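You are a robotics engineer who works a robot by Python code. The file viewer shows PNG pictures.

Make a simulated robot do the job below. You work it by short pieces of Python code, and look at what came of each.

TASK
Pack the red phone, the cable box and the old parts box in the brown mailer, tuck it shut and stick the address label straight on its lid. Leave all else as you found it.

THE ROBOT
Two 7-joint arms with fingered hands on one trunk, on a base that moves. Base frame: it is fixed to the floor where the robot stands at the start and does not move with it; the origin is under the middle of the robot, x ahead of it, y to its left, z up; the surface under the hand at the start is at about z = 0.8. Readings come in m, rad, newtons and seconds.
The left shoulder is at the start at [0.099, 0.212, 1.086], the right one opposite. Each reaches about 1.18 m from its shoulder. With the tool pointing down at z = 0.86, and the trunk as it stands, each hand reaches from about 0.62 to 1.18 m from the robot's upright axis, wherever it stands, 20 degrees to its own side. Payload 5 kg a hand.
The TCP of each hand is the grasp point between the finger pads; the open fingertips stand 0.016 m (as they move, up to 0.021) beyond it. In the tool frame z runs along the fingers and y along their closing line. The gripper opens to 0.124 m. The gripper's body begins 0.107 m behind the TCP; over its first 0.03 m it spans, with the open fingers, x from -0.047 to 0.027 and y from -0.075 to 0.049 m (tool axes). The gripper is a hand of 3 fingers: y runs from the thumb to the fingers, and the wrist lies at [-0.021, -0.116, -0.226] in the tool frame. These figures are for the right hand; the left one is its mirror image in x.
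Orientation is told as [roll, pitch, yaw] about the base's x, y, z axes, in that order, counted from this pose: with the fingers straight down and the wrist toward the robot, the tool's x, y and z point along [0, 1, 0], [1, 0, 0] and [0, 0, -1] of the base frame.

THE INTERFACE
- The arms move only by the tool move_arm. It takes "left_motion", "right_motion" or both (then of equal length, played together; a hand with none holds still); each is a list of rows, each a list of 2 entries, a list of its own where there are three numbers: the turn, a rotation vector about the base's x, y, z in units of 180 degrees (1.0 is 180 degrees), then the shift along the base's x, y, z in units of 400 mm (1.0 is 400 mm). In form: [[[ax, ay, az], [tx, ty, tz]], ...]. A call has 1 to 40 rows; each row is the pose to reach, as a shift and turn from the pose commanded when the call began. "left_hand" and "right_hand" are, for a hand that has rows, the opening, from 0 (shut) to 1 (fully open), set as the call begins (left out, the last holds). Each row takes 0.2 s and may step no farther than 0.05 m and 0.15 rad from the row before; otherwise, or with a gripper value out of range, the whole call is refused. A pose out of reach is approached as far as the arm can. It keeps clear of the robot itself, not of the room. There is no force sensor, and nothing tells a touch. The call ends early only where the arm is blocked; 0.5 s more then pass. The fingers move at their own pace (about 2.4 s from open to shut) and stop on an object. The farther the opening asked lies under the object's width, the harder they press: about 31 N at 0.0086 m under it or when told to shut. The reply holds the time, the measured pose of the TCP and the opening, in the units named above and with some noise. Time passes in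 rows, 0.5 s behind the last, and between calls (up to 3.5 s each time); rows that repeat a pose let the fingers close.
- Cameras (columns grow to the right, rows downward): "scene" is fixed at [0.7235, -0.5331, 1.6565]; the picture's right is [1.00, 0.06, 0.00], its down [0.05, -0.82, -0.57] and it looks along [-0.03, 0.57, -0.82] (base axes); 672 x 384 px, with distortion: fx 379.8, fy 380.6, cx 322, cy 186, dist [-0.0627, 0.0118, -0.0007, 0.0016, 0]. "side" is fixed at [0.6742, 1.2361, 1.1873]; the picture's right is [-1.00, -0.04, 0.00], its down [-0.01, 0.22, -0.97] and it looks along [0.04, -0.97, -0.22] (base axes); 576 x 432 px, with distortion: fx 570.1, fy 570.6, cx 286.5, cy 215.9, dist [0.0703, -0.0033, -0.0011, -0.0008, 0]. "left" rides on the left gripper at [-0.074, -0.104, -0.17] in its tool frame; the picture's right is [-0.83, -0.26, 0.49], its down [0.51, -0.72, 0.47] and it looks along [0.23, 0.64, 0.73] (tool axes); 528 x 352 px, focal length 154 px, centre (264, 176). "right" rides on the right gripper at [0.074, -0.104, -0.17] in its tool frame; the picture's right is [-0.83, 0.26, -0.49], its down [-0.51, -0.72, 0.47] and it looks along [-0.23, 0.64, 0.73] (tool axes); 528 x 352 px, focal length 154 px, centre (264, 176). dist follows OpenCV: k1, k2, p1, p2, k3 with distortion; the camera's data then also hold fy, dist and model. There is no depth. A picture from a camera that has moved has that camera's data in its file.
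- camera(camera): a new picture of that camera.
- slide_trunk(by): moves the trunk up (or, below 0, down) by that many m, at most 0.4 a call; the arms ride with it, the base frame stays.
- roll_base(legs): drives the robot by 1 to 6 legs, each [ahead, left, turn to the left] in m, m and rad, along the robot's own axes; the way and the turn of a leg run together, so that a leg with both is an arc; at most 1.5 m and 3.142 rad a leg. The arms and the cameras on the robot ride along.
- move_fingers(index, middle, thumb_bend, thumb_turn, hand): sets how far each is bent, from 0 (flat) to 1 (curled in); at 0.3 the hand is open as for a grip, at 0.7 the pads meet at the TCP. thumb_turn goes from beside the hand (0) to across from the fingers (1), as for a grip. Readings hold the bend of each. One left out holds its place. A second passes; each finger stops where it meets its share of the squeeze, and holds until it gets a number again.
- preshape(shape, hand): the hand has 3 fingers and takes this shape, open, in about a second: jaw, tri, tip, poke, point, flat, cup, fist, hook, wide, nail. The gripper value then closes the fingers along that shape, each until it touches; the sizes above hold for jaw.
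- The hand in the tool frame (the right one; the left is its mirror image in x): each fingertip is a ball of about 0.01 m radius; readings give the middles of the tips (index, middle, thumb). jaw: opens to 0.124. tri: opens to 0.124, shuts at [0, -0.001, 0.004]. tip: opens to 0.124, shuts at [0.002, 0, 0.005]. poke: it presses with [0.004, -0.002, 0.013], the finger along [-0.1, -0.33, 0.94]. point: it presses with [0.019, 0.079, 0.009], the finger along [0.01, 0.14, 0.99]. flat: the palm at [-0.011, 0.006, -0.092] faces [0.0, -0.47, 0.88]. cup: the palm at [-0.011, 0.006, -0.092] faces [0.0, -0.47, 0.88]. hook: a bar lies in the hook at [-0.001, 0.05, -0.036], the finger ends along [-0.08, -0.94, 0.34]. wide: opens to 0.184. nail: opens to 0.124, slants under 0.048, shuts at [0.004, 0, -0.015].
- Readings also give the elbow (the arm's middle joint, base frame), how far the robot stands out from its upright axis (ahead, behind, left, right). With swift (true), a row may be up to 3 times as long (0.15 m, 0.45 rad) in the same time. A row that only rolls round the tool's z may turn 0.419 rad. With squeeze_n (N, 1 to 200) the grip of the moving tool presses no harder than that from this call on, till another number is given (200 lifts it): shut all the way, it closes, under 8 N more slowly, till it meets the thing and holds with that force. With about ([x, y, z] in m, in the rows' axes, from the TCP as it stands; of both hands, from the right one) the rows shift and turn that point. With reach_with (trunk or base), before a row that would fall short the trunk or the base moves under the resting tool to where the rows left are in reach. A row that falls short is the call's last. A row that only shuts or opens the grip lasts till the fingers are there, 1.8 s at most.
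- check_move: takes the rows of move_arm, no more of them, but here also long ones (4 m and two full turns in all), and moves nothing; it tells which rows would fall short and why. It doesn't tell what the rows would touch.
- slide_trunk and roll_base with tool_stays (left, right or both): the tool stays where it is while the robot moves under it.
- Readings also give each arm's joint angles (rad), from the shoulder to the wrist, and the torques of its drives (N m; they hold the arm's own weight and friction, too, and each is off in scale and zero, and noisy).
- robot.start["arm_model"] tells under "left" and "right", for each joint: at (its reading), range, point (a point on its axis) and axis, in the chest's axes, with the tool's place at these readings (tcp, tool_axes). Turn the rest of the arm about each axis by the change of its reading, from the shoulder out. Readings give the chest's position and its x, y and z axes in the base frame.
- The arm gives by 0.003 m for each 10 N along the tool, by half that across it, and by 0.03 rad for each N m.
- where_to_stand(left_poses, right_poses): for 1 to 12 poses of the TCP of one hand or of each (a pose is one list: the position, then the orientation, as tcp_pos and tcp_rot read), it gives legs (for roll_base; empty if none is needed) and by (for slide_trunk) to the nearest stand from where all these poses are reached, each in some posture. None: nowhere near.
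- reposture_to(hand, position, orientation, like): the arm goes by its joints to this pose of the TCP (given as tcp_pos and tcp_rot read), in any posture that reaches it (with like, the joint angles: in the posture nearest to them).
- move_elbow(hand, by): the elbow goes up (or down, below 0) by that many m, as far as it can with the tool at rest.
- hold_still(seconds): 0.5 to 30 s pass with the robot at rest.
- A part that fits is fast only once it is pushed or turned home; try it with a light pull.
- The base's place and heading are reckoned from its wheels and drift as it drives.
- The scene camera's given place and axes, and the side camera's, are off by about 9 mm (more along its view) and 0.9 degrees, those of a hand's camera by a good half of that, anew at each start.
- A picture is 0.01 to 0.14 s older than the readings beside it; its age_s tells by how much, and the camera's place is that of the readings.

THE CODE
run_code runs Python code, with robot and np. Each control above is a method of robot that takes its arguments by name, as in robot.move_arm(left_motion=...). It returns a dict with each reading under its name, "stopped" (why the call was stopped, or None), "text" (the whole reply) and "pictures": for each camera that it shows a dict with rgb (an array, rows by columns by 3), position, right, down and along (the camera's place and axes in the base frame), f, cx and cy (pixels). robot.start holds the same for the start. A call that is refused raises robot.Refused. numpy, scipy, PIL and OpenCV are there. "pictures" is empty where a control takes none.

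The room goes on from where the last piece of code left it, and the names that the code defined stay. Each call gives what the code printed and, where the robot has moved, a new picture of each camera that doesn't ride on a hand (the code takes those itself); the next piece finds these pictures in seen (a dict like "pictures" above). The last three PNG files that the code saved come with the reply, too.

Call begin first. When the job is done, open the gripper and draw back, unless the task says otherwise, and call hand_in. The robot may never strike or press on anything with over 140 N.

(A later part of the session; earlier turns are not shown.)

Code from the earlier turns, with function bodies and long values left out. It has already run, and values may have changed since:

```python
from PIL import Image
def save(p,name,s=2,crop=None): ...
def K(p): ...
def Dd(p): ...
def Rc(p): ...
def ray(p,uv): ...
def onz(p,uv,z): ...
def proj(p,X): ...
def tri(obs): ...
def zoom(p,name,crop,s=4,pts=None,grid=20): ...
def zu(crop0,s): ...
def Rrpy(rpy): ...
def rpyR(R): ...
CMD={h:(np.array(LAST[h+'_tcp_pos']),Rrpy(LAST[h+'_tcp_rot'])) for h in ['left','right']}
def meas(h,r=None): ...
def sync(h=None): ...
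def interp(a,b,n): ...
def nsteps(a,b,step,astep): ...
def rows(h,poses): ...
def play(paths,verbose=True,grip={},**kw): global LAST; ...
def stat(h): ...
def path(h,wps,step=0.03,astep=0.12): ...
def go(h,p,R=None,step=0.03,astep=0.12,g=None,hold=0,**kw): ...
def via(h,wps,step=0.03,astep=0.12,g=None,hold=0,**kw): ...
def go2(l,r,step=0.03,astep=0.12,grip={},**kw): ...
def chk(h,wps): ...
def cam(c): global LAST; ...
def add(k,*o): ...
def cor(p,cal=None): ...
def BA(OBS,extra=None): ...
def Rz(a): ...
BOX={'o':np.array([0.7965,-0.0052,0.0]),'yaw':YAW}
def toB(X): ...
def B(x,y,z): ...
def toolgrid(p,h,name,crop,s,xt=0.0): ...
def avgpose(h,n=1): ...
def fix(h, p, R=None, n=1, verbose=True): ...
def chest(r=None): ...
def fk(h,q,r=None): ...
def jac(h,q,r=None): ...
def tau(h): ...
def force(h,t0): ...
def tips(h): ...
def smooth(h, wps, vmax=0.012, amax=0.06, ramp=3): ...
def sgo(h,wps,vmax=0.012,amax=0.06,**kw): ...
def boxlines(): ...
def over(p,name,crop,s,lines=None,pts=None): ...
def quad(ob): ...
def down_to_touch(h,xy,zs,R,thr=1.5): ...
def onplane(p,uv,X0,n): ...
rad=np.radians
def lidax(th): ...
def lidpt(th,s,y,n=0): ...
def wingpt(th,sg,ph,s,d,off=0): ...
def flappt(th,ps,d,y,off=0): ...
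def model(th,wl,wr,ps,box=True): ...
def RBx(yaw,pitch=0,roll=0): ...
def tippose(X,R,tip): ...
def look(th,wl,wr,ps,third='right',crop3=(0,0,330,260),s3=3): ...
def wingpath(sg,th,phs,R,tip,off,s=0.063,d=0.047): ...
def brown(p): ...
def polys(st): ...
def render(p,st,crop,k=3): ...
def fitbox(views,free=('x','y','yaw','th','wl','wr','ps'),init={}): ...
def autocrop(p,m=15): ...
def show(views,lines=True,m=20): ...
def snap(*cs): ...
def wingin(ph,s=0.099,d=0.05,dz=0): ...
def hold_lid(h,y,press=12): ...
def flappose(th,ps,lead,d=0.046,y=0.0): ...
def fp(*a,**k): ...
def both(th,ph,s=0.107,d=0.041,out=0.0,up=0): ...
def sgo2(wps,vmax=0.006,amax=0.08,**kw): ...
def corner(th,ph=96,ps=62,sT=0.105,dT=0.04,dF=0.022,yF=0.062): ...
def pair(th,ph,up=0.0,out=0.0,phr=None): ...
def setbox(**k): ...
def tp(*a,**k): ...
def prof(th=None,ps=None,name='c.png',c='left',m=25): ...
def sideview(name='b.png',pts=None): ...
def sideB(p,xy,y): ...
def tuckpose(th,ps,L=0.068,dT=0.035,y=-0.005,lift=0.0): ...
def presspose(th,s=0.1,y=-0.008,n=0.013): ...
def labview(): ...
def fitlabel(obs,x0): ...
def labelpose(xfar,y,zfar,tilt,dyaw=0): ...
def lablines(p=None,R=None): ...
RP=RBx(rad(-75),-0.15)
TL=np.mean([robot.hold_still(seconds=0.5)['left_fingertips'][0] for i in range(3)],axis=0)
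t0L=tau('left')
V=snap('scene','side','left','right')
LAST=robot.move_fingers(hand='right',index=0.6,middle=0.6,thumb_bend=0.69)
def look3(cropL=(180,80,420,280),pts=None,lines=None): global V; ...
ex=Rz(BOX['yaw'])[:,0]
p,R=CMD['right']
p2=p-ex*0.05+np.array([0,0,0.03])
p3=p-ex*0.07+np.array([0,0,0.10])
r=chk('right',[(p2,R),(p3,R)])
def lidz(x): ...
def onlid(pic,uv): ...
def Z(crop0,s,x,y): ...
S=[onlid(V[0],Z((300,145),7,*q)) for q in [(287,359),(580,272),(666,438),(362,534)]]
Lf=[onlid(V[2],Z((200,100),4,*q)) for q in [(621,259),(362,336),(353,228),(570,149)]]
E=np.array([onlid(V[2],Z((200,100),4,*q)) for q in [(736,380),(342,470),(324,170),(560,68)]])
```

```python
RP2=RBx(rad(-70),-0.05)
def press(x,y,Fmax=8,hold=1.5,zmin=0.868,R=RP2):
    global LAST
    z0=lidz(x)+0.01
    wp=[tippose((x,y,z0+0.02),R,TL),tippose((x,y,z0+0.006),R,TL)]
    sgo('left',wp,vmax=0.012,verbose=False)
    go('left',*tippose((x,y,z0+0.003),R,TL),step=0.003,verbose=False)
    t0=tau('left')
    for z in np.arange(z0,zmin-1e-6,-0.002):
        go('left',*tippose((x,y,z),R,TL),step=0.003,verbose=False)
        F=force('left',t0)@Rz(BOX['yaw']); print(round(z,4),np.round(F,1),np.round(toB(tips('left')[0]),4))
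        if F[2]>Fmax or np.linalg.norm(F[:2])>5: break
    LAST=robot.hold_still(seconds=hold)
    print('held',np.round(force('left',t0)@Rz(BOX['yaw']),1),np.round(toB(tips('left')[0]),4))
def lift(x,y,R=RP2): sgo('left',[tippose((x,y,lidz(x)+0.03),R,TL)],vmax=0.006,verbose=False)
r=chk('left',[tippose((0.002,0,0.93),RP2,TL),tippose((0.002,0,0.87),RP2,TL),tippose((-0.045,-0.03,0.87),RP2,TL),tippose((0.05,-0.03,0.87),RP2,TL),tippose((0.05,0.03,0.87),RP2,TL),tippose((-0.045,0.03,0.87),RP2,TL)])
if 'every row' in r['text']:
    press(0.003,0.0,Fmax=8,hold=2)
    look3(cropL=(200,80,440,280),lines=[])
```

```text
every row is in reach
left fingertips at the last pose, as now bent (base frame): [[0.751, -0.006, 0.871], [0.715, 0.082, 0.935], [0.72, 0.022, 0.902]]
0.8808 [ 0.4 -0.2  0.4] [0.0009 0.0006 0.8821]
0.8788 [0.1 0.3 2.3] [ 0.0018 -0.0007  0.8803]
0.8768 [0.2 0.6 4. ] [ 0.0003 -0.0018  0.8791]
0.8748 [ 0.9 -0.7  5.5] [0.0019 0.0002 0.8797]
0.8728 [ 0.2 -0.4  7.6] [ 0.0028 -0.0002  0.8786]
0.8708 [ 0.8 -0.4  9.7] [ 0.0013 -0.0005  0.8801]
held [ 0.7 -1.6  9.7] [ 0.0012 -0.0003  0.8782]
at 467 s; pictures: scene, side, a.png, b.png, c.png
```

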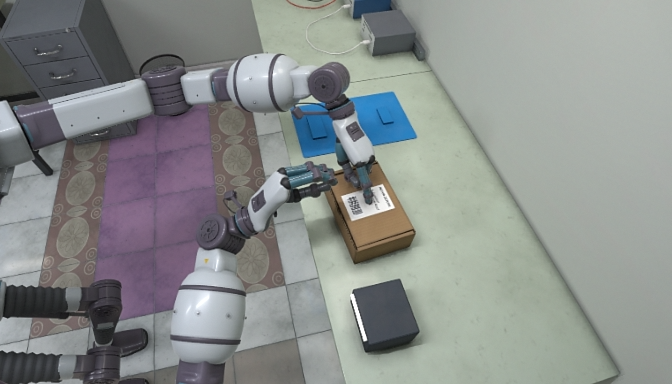

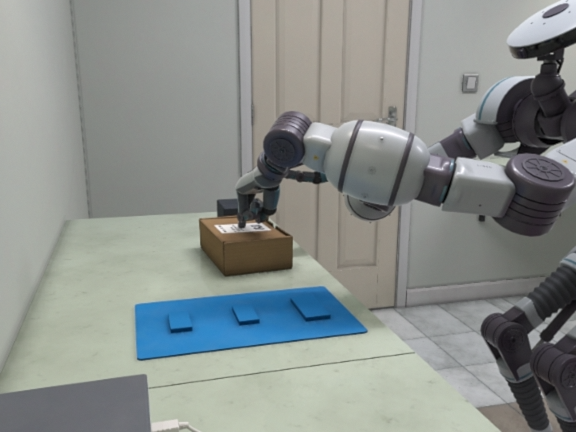

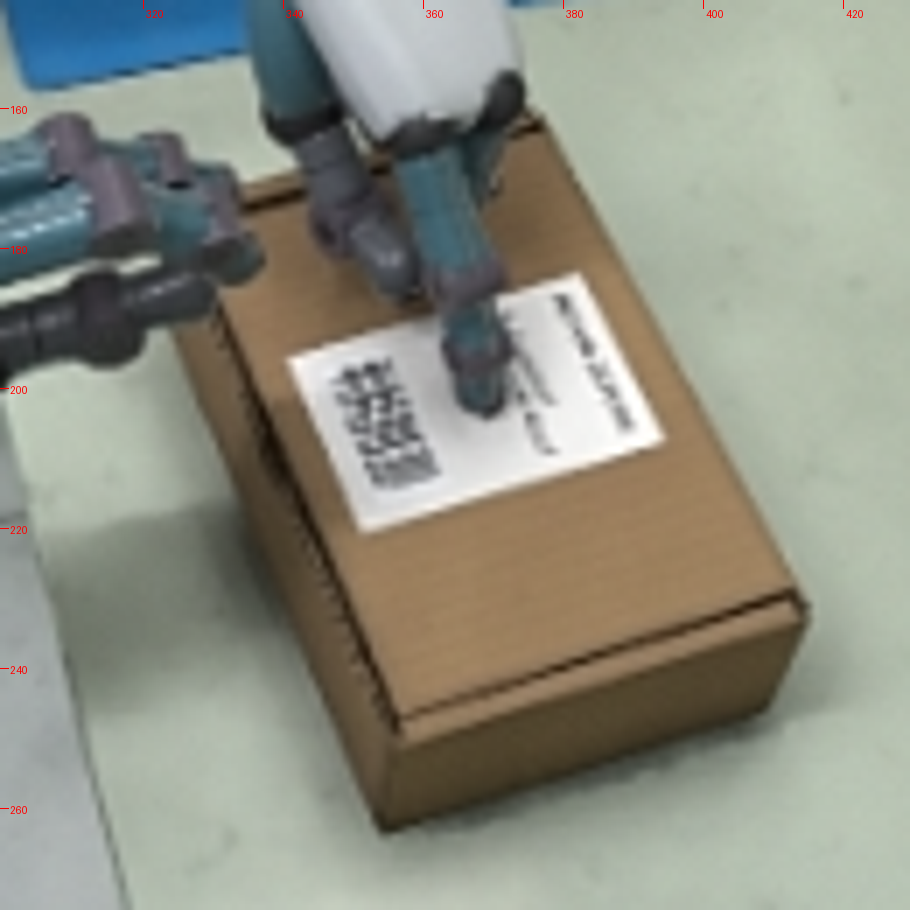

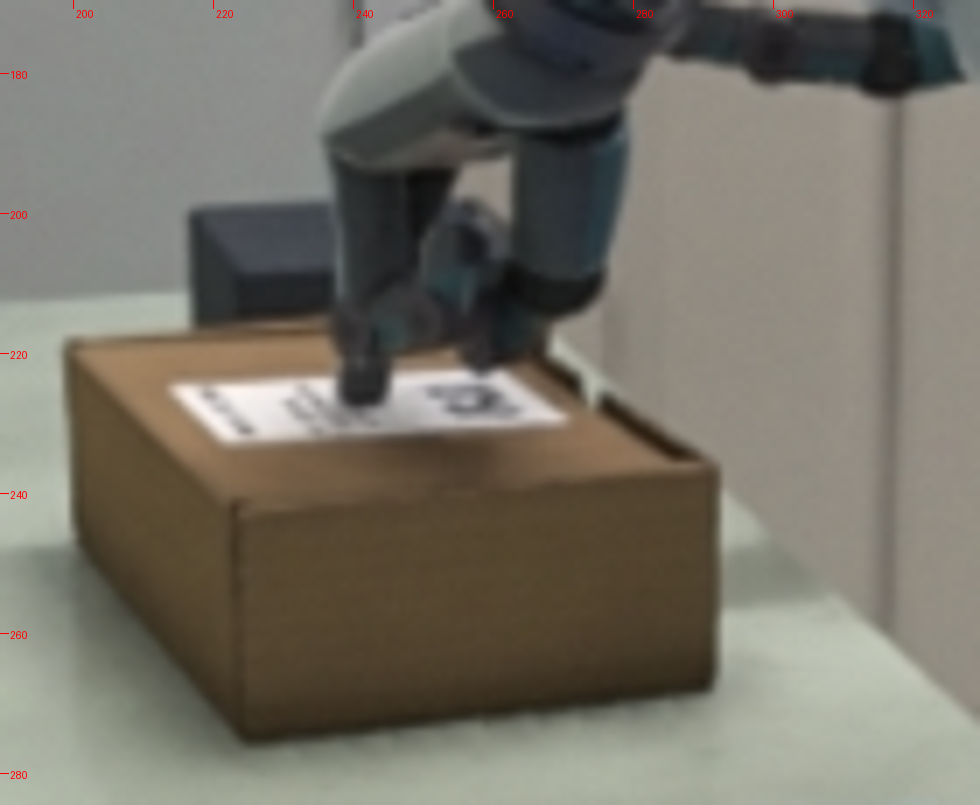

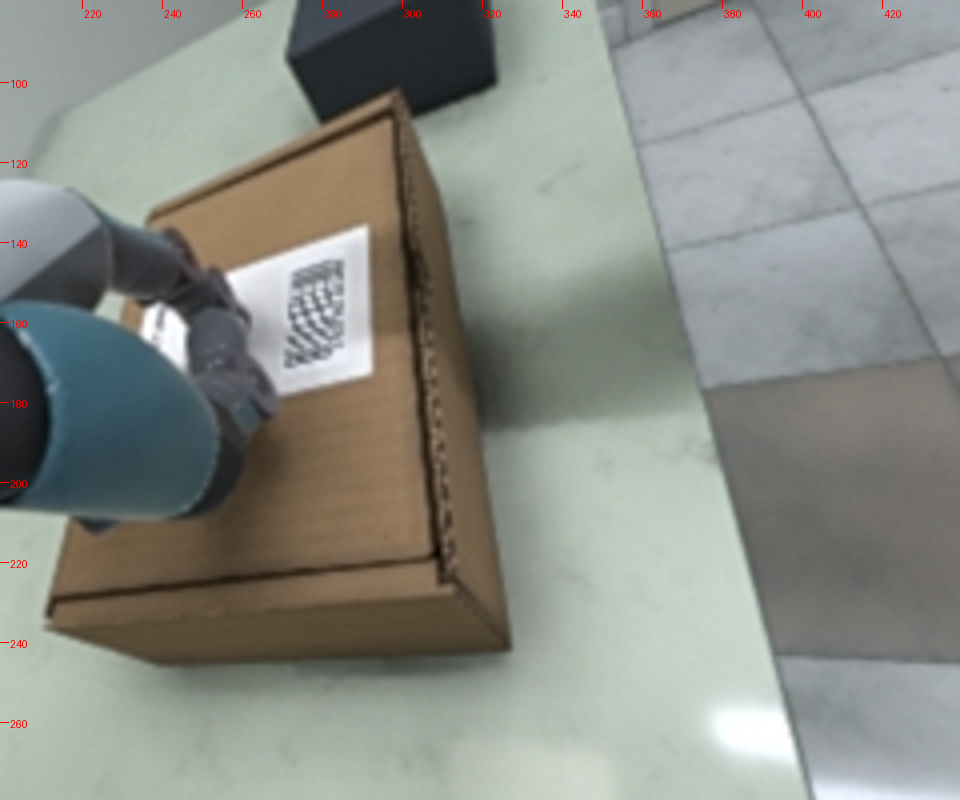

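```python
lift(0.003,0)
pR,RR=CMD['right']; ey=Rz(BOX['yaw'])[:,1]
tg=pR-ex*0.03-ey*0.16+np.array([0,0,0.03])
r=chk('right',[((pR+tg)/2,RR),(tg,RR)])
if 'every row' in r['text']:
    sgo('right',[(tg,RR)],vmax=0.02)
    print(LAST['right_joint angles'])
    for x,y in [(0.048,0.026),(0.048,-0.026)]:
        print('--',x,y); press(x,y,Fmax=7,hold=1.5); lift(x,y)
    look3(cropL=(200,80,440,280),lines=[])
```

```text
every row is in reach
right fingertips at the last pose, as now bent (base frame): [[0.742, -0.209, 1.056], [0.75, -0.231, 1.055], [0.736, -0.22, 1.019]]
right pos [ 0.7368 -0.2179  1.0316] rpy [ 0.327 -1.37   0.051] err mm [-0.1  0.4  0.5] rot err [ 0.003  0.002 -0.003] w 0.0239 t 471.5
[1.499, 0.897, -1.044, 2.128, -0.808, -1.047, 1.705]
-- 0.048 0.026
0.8822 [-0.4  0.2  0.6] [0.0458 0.0275 0.8821]
0.8802 [-0.7  0.4  2.3] [0.0467 0.0267 0.881 ]
0.8782 [-0.4  1.3  4.4] [0.0464 0.0271 0.881 ]
0.8762 [-0.   1.2  5.4] [0.0461 0.0276 0.8821]
0.8742 [-0.1  1.4  7. ] [0.0467 0.0258 0.8803]
0.8722 [0.7 1.3 9.5] [0.0471 0.0267 0.8808]
held [1.4 0.7 9. ] [0.0471 0.0262 0.881 ]
-- 0.048 -0.026
0.8822 [ 0.6 -0.3 -0.1] [ 0.0473 -0.0248  0.8841]
0.8802 [ 0.4 -0.   1.2] [ 0.0469 -0.0251  0.882 ]
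0.8782 [0.1 0.2 2.7] [ 0.0468 -0.025   0.8818]
0.8762 [0.4 1.  4.5] [ 0.0463 -0.0265  0.8804]
0.8742 [ 1.  -0.   7.6] [ 0.0472 -0.0271  0.8806]
held [ 1.3 -0.1  7.3] [ 0.0471 -0.0275  0.8804]
at 491 s; pictures: scene, side, a.png, b.png, c.png
```

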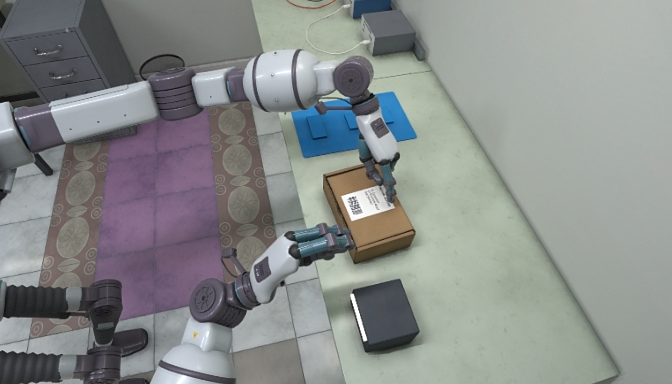

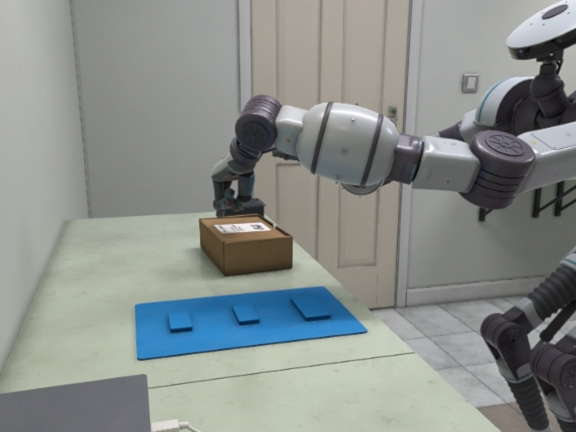

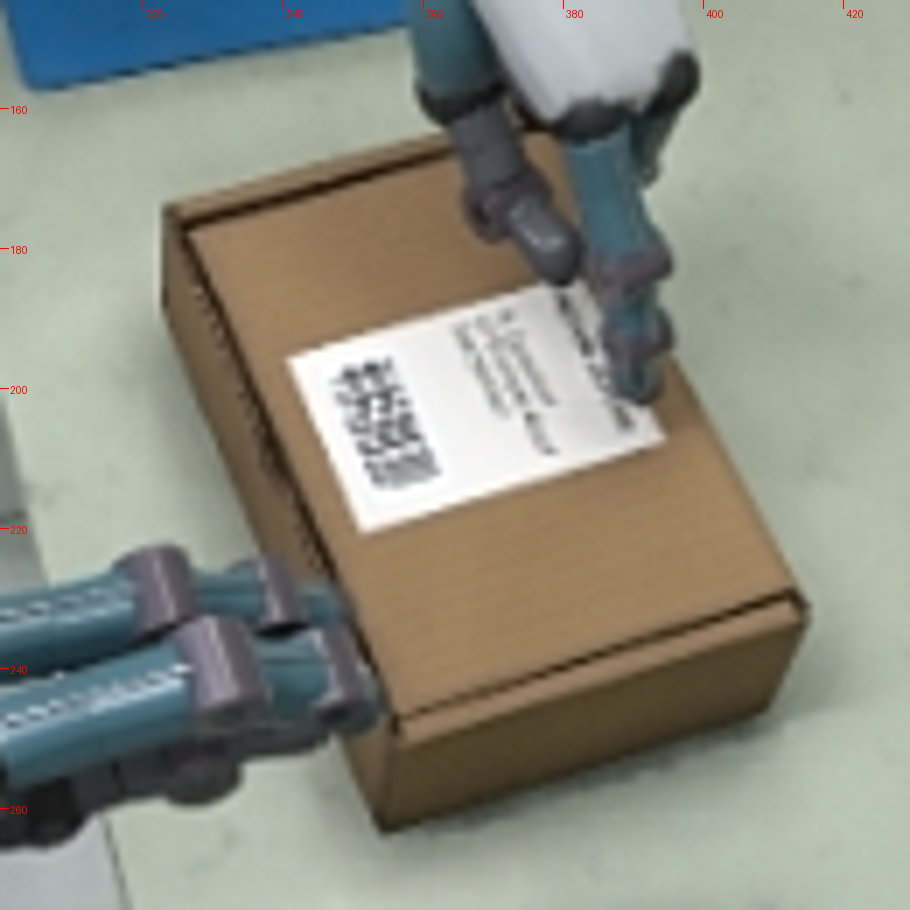

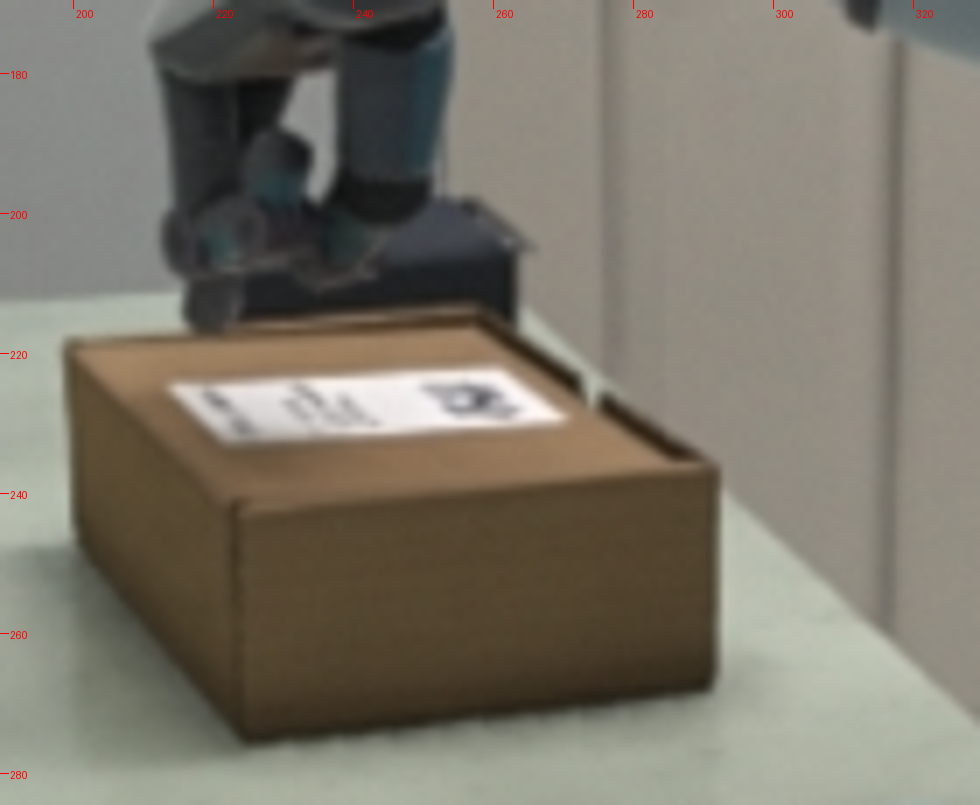

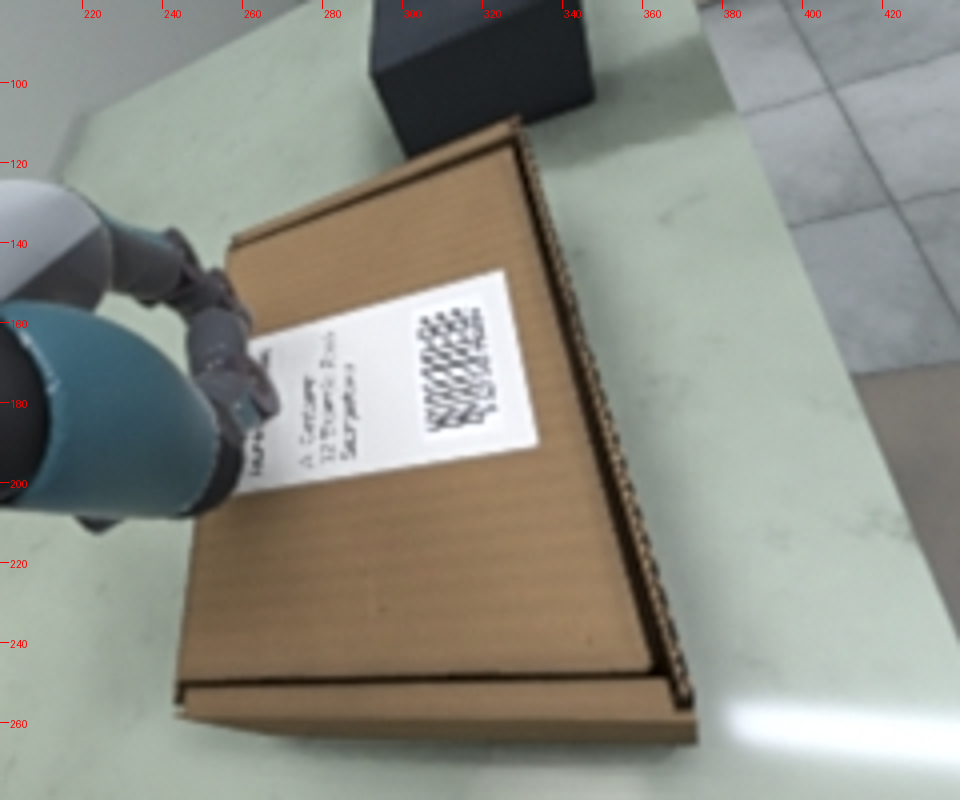

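```python
for x,y in [(0.003,-0.026),(-0.041,-0.026),(-0.041,0.0),(-0.041,0.026),(0.003,0.026)]:
    print('--',x,y); press(x,y,Fmax=6.5,hold=1.5,zmin=0.866); lift(x,y)
look3(cropL=(200,80,440,280),lines=[])
```

```text
-- 0.003 -0.026
0.8808 [0.1 0.2 0.7] [ 0.0011 -0.0258  0.8816]
0.8788 [-0.4  0.7  2.4] [ 0.0011 -0.0268  0.8795]
0.8768 [0.2 0.4 3.7] [ 0.0006 -0.0263  0.878 ]
0.8748 [0.2 0.6 6. ] [ 0.0014 -0.0275  0.8789]
0.8728 [-0.1  0.5  8.4] [ 0.0017 -0.0257  0.8792]
held [ 0.4 -0.2  7.8] [ 0.002  -0.0258  0.8793]
-- -0.041 -0.026
0.8794 [-0.1  0.3  1.2] [-0.0419 -0.0251  0.8807]
0.8774 [-0.   0.5  2.2] [-0.042  -0.0259  0.8802]
0.8754 [-0.   0.1  3.7] [-0.0414 -0.0248  0.8781]
0.8734 [-0.6  0.5  6.2] [-0.0424 -0.0271  0.8779]
0.8714 [0.3 0.3 8.2] [-0.0425 -0.027   0.8778]
held [0.3 0.2 8.4] [-0.0418 -0.0279  0.8762]
-- -0.041 0.0
0.8794 [ 0.4 -0.5 -0.9] [-0.0414  0.002   0.8788]
0.8774 [-0.1 -0.   1.8] [-0.0412  0.0017  0.8776]
0.8754 [0.3 0.4 3.9] [-0.0415  0.0008  0.8785]
0.8734 [-0.7  1.5  6. ] [-0.0411 -0.0004  0.8783]
0.8714 [ 1.  -0.1  6.9] [-0.0414 -0.0018  0.8768]
held [ 2.2 -1.4  7.9] [-0.0411 -0.0021  0.8782]
-- -0.041 0.026
0.8794 [-0.5  0.4  1.5] [-0.0422  0.0273  0.8784]
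0.8774 [-0.   0.3  2.8] [-0.042   0.0253  0.8791]
0.8754 [-0.8  0.8  5. ] [-0.0426  0.026   0.8774]
0.8734 [0.1 0.9 6.2] [-0.0419  0.0267  0.8771]
0.8714 [-1.1  1.   8.3] [-0.042   0.0248  0.8758]
held [-1.  -0.4  7.8] [-0.0427  0.0259  0.8759]
-- 0.003 0.026
0.8808 [ 0.3 -0.7 -0.6] [0.001  0.0277 0.88  ]
0.8788 [ 0.3 -0.2  0.7] [0.0005 0.0273 0.8794]
0.8768 [ 0.5 -0.4  1.9] [0.0014 0.0267 0.8786]
0.8748 [ 0.2 -0.4  4.7] [0.0023 0.0266 0.8801]
0.8728 [0.1 0.8 8. ] [0.0014 0.0263 0.8776]
held [-0.3  0.4  8.1] [0.0012 0.0266 0.8775]
at 534 s; pictures: scene, side, a.png, b.png, c.png
```

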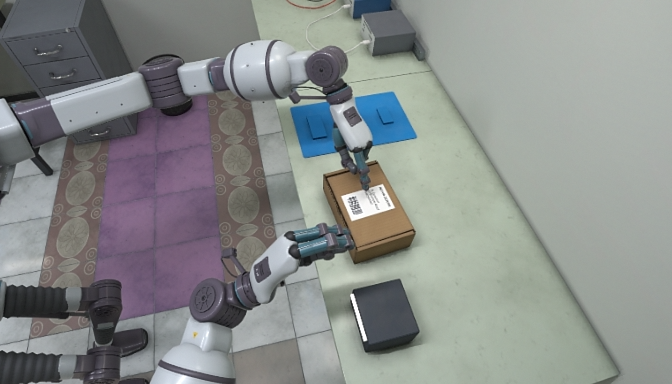

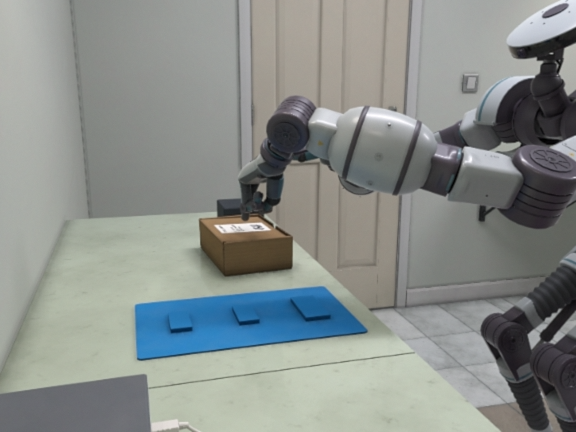

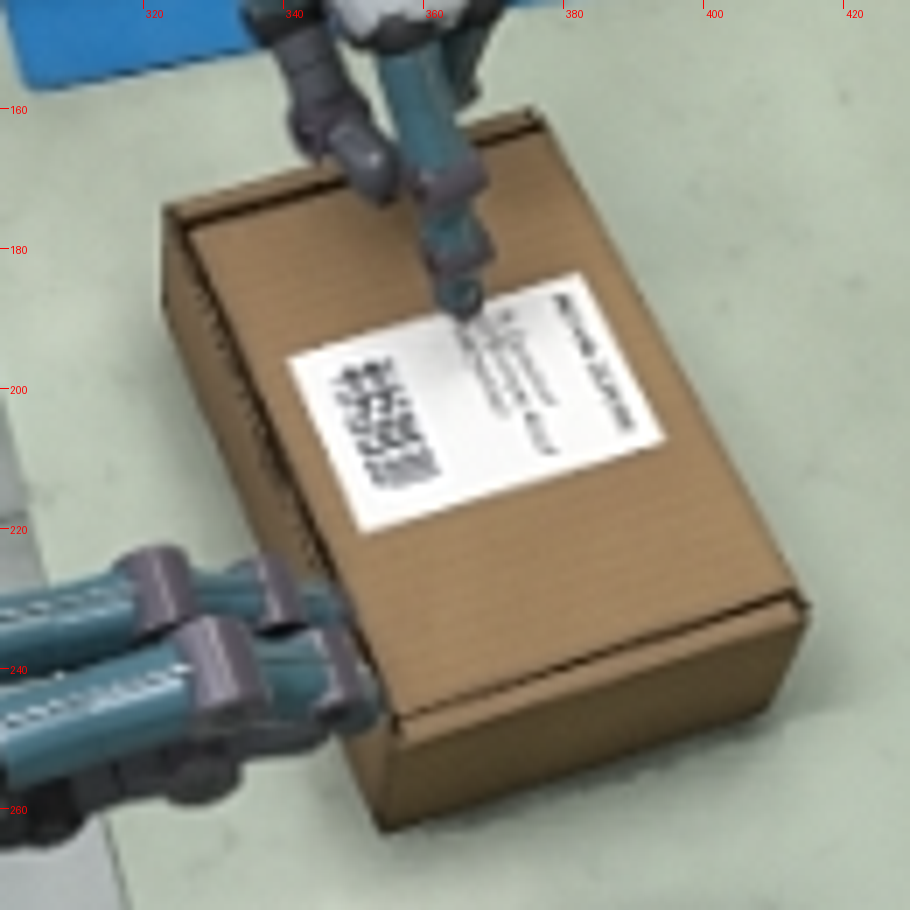

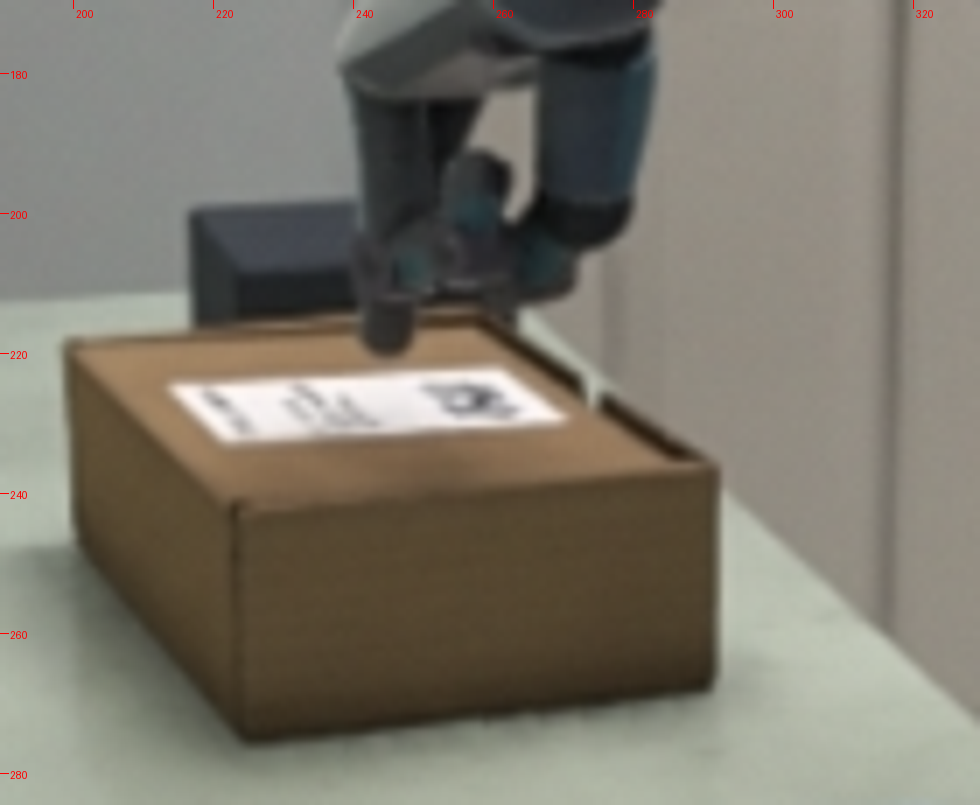

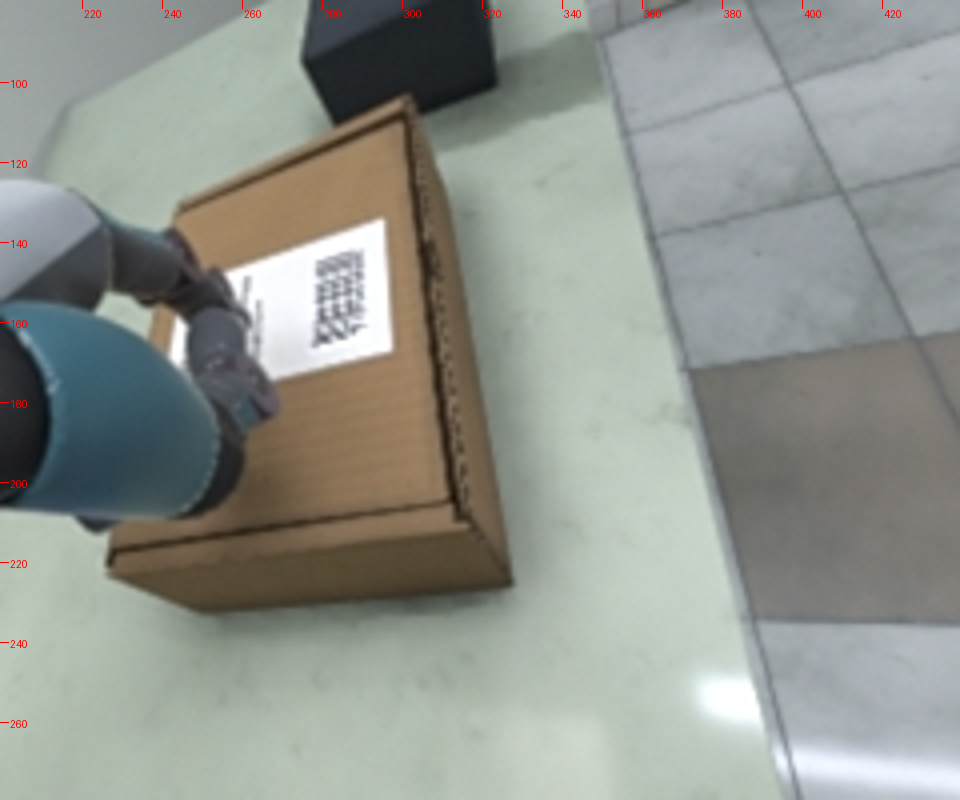

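```python
before=snap('scene')[0]
press(0.003,-0.005,Fmax=1.6,hold=0.5,zmin=0.876)
t0=tau('left'); pL,RL=CMD['left']
for d in (0.004,0.008,0.012):
    sgo('left',[(pL+ey*d,RL)],vmax=0.002,verbose=False)
    print(d,np.round(force('left',t0)@Rz(BOX['yaw']),1),np.round(toB(tips('left')[0]),4))
pL,RL=CMD['left']
sgo('left',[(pL+np.array([0,0,0.02]),RL),tippose((0.05,0.06,0.97),RP2,TL)],vmax=0.01,verbose=False)
look3(cropL=(200,80,440,280),lines=[])
a=before['rgb'].astype(float); b=V[0]['rgb'].astype(float)
import cv2
cr=(300,145,430,275)
ga=cv2.resize(a.mean(2)[cr[1]:cr[3],cr[0]:cr[2]],None,fx=7,fy=7,interpolation=cv2.INTER_CUBIC); gb=cv2.resize(b.mean(2)[cr[1]:cr[3],cr[0]:cr[2]],None,fx=7,fy=7,interpolation=cv2.INTER_CUBIC)
Image.fromarray(np.clip(np.dstack([ga,gb,gb]),0,255).astype(np.uint8)).save('b.png')
```

```text
0.8808 [ 0.1 -0.1  0.2] [-0.0001 -0.0046  0.8807]
0.8788 [0.3 0.5 2. ] [-0.     -0.0042  0.8802]
held [0.2 0.3 2.2] [-0.0002 -0.0043  0.88  ]
0.004 [-0.5 -0.9 -0.7] [ 0.0007 -0.0019  0.8792]
0.008 [-0.2 -1.1 -0.4] [0.0027 0.0026 0.8813]
0.012 [ 0.6 -0.8 -0.6] [0.0009 0.0072 0.8799]
at 545 s; pictures: scene, side, a.png, c.png, b.png
```

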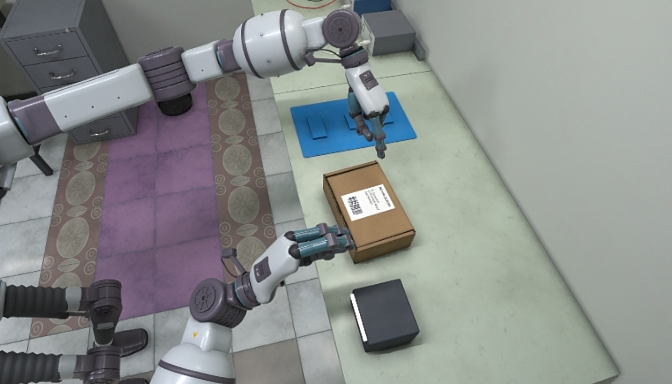

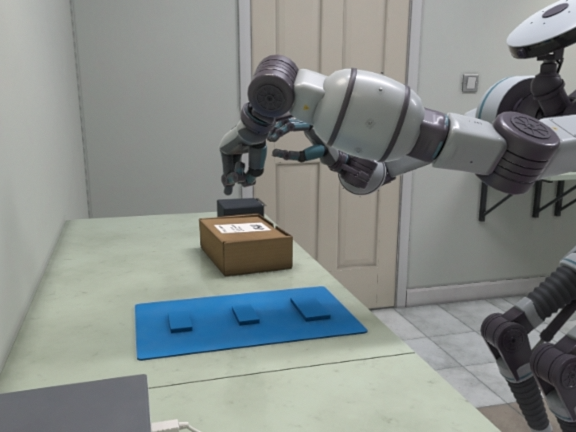

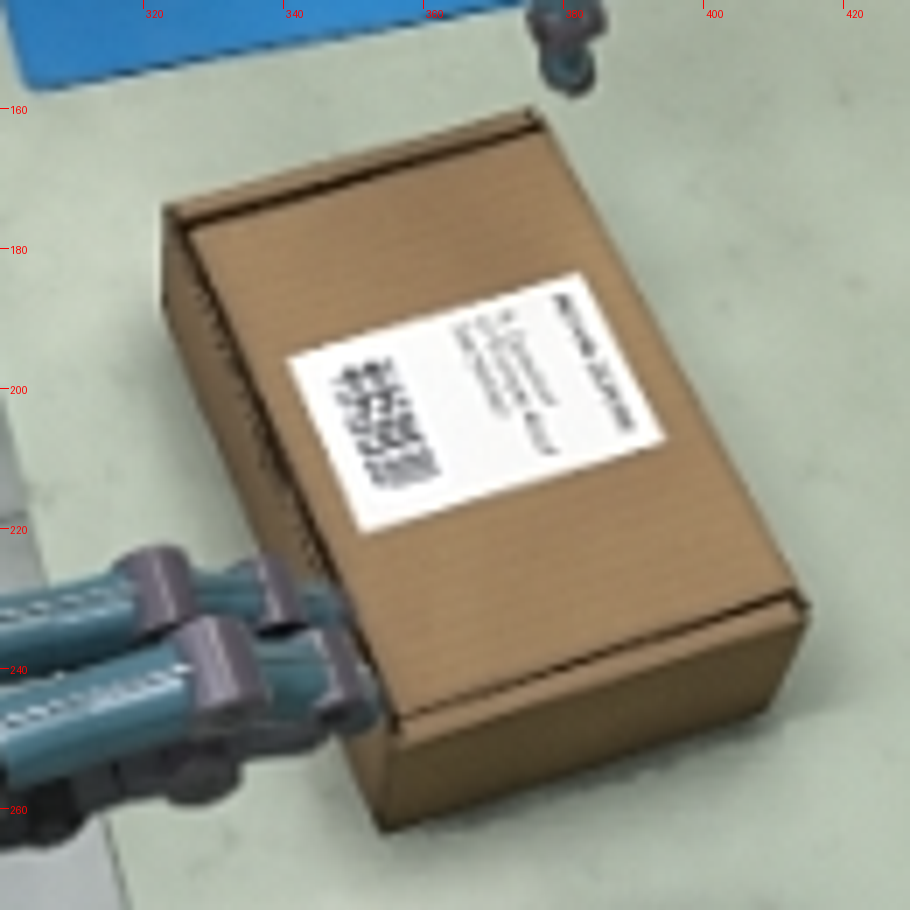

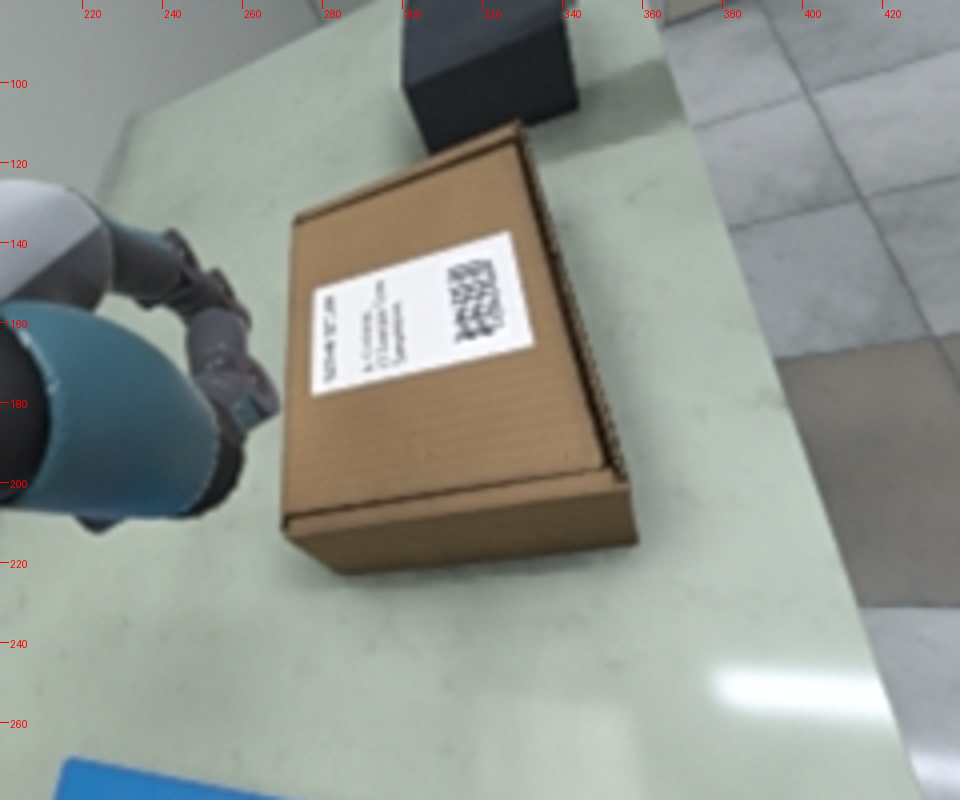

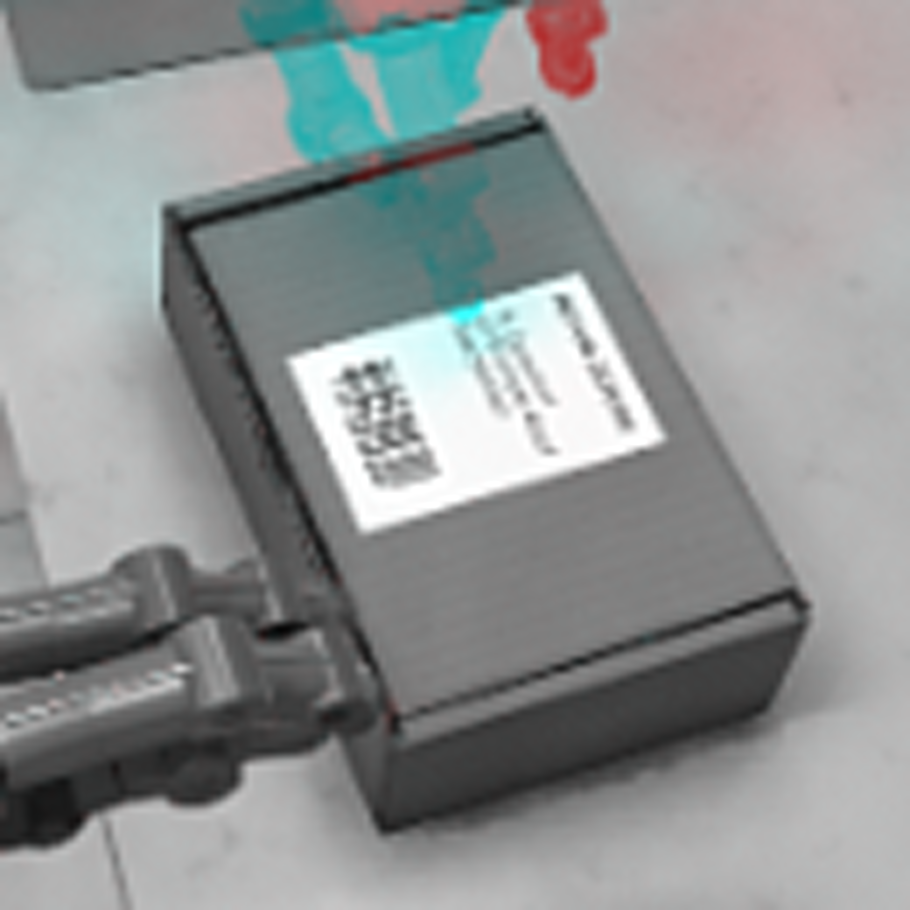

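```python
RLp=RBx(rad(-60),-0.3)
r=chk('left',[(B(0.0,0.22,1.10),RLp)])
if 'every row' in r['text']: sgo('left',[(B(0.0,0.22,1.10),RLp)],vmax=0.025)
LAST=robot.preshape(shape='jaw',hand='left')
pR,RR=CMD['right']; tg=pR+np.array([0,0,0.07])-ey*0.03
r=chk('right',[(tg,RR)])
if 'every row' in r['text']: sgo('right',[(tg,RR)],vmax=0.02)
LAST=robot.preshape(shape='jaw',hand='right')
print(LAST['left_gripper_width'],LAST['right_gripper_width'])
r=robot.roll_base(legs=[[-0.12,0,0]]); LAST=r; print(r['stopped']); sync('left'); sync('right')
LAST=robot.hold_still(seconds=5)
print(LAST['left_gripper_width'],LAST['right_gripper_width'],toB(meas('left')[0]),toB(meas('right')[0]))
V=snap('scene','side','left','right')
s0=robot.start['pictures']
def pair(n,i,s):
    im=np.vstack([s0[n]['rgb'],V[i]['rgb']]); return Image.fromarray(im).resize((int(im.shape[1]*s),int(im.shape[0]*s)),Image.BICUBIC)
pair('scene',0,1.6).save('a.png'); pair('side',1,1.5).save('b.png')
zoom(V[0],'c.png',(300,145,430,275),7)
```

```text
every row is in reach
left fingertips at the last pose, as now bent (base frame): [[0.768, 0.127, 1.124], [0.707, 0.216, 1.164], [0.728, 0.153, 1.144]]
left pos [0.7203 0.1871 1.0995] rpy [ 0.004 -0.301 -0.658] err mm [-2.   0.3 -0.5] rot err [ 0.002 -0.003  0.001] w 0.1191 t 547.6
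every row is in reach
right fingertips at the last pose, as now bent (base frame): [[0.753, -0.237, 1.126], [0.762, -0.258, 1.125], [0.748, -0.248, 1.089]]
right pos [ 0.748  -0.2472  1.1001] rpy [ 0.323 -1.367  0.055] err mm [-0.3 -1.1 -1. ] rot err [ 0.002  0.005 -0.002] w 0.0239 t 550.3
0.1223 0.0506
None
0.1223 0.1173 [-0.1171  0.2292  1.1013] [-0.2577 -0.1834  1.1013]
at 558 s; pictures: scene, side, a.png, b.png, c.png
```

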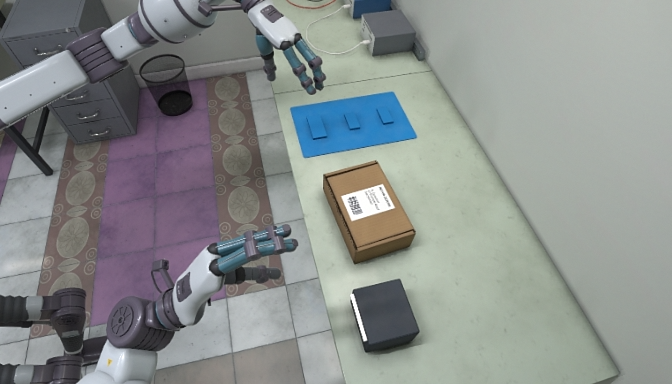

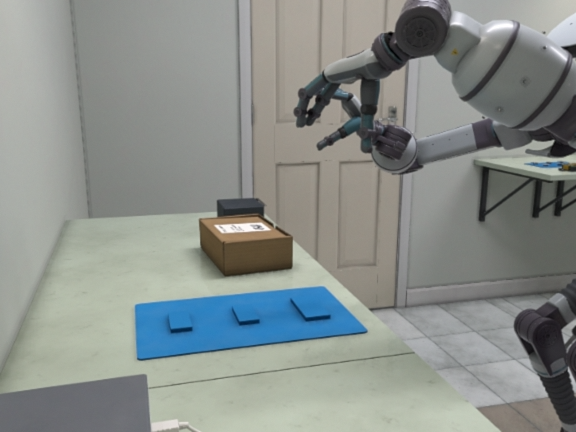

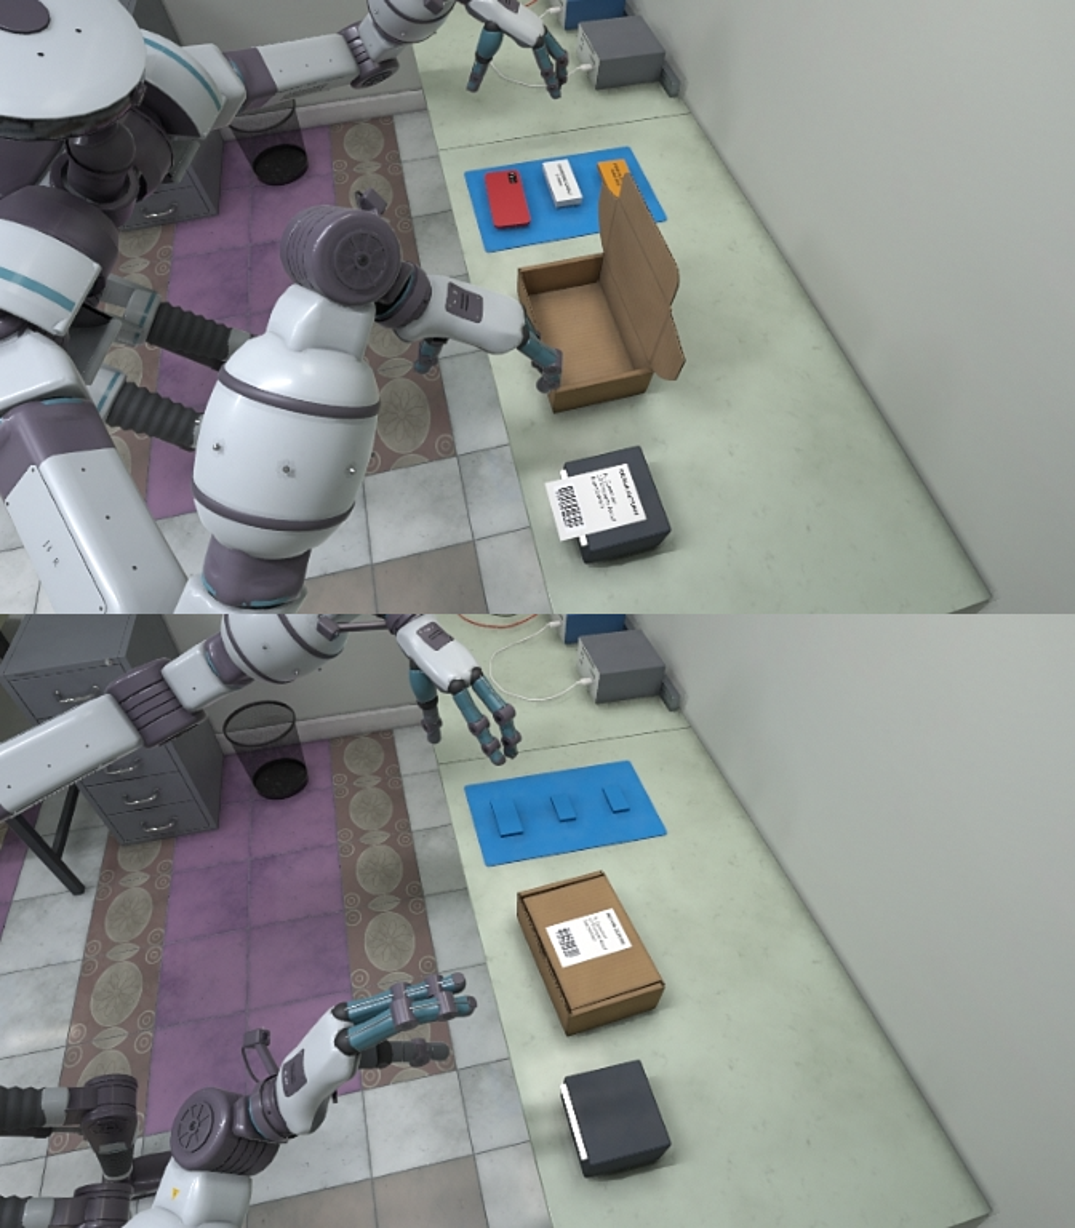

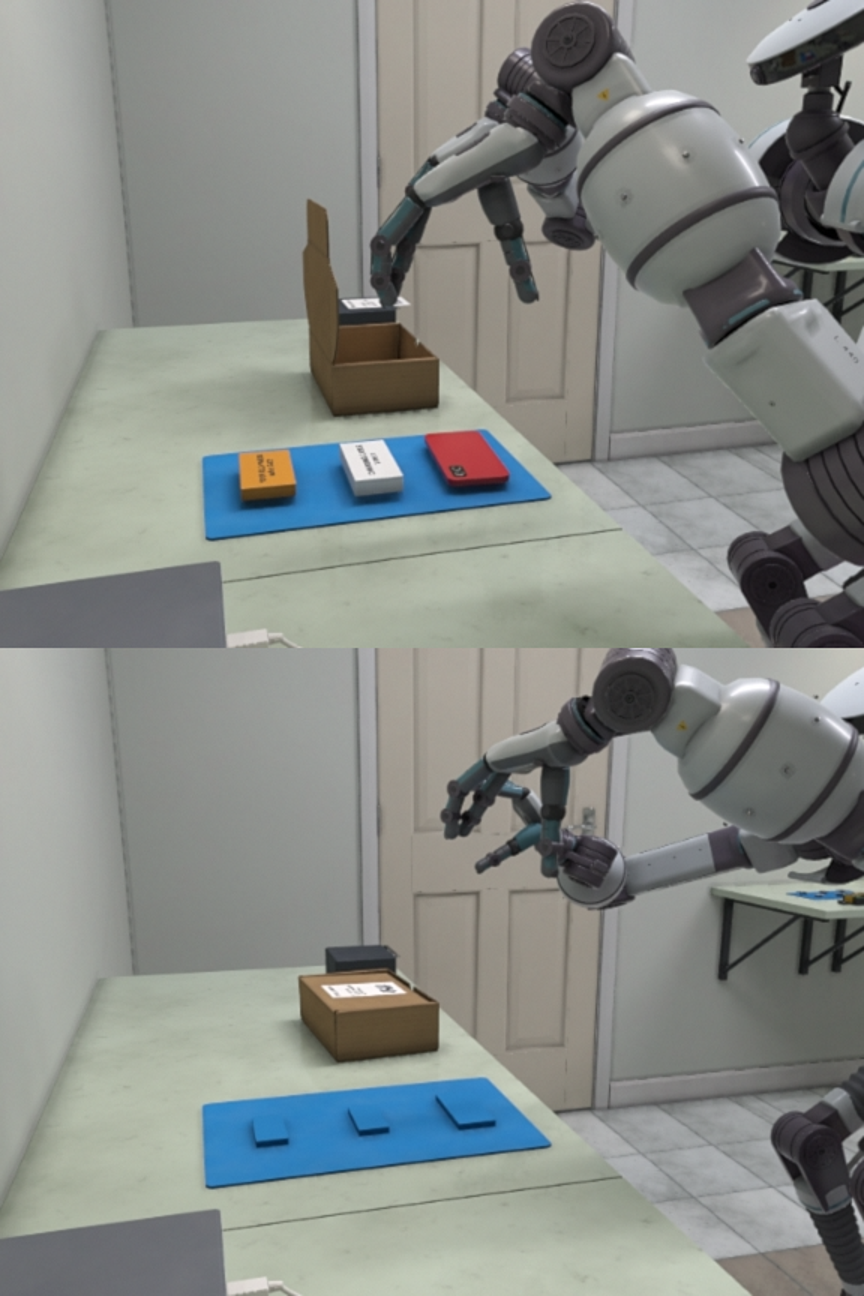

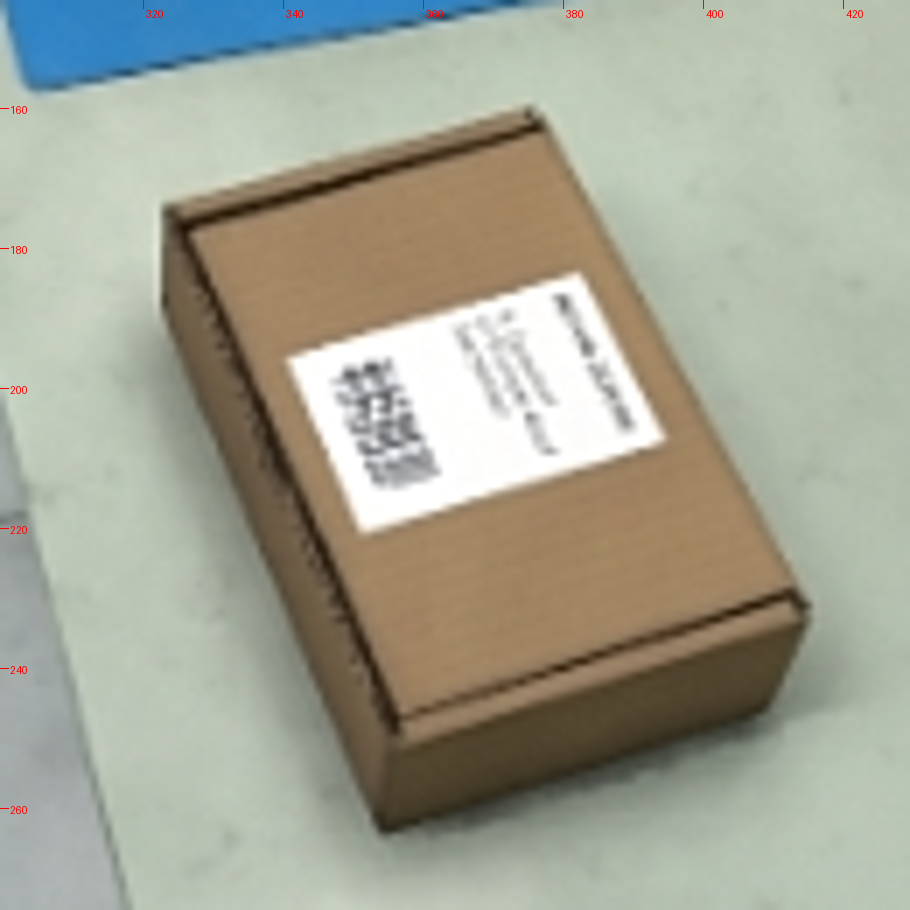

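Request:
hand_in()

```text
Handed in.
```

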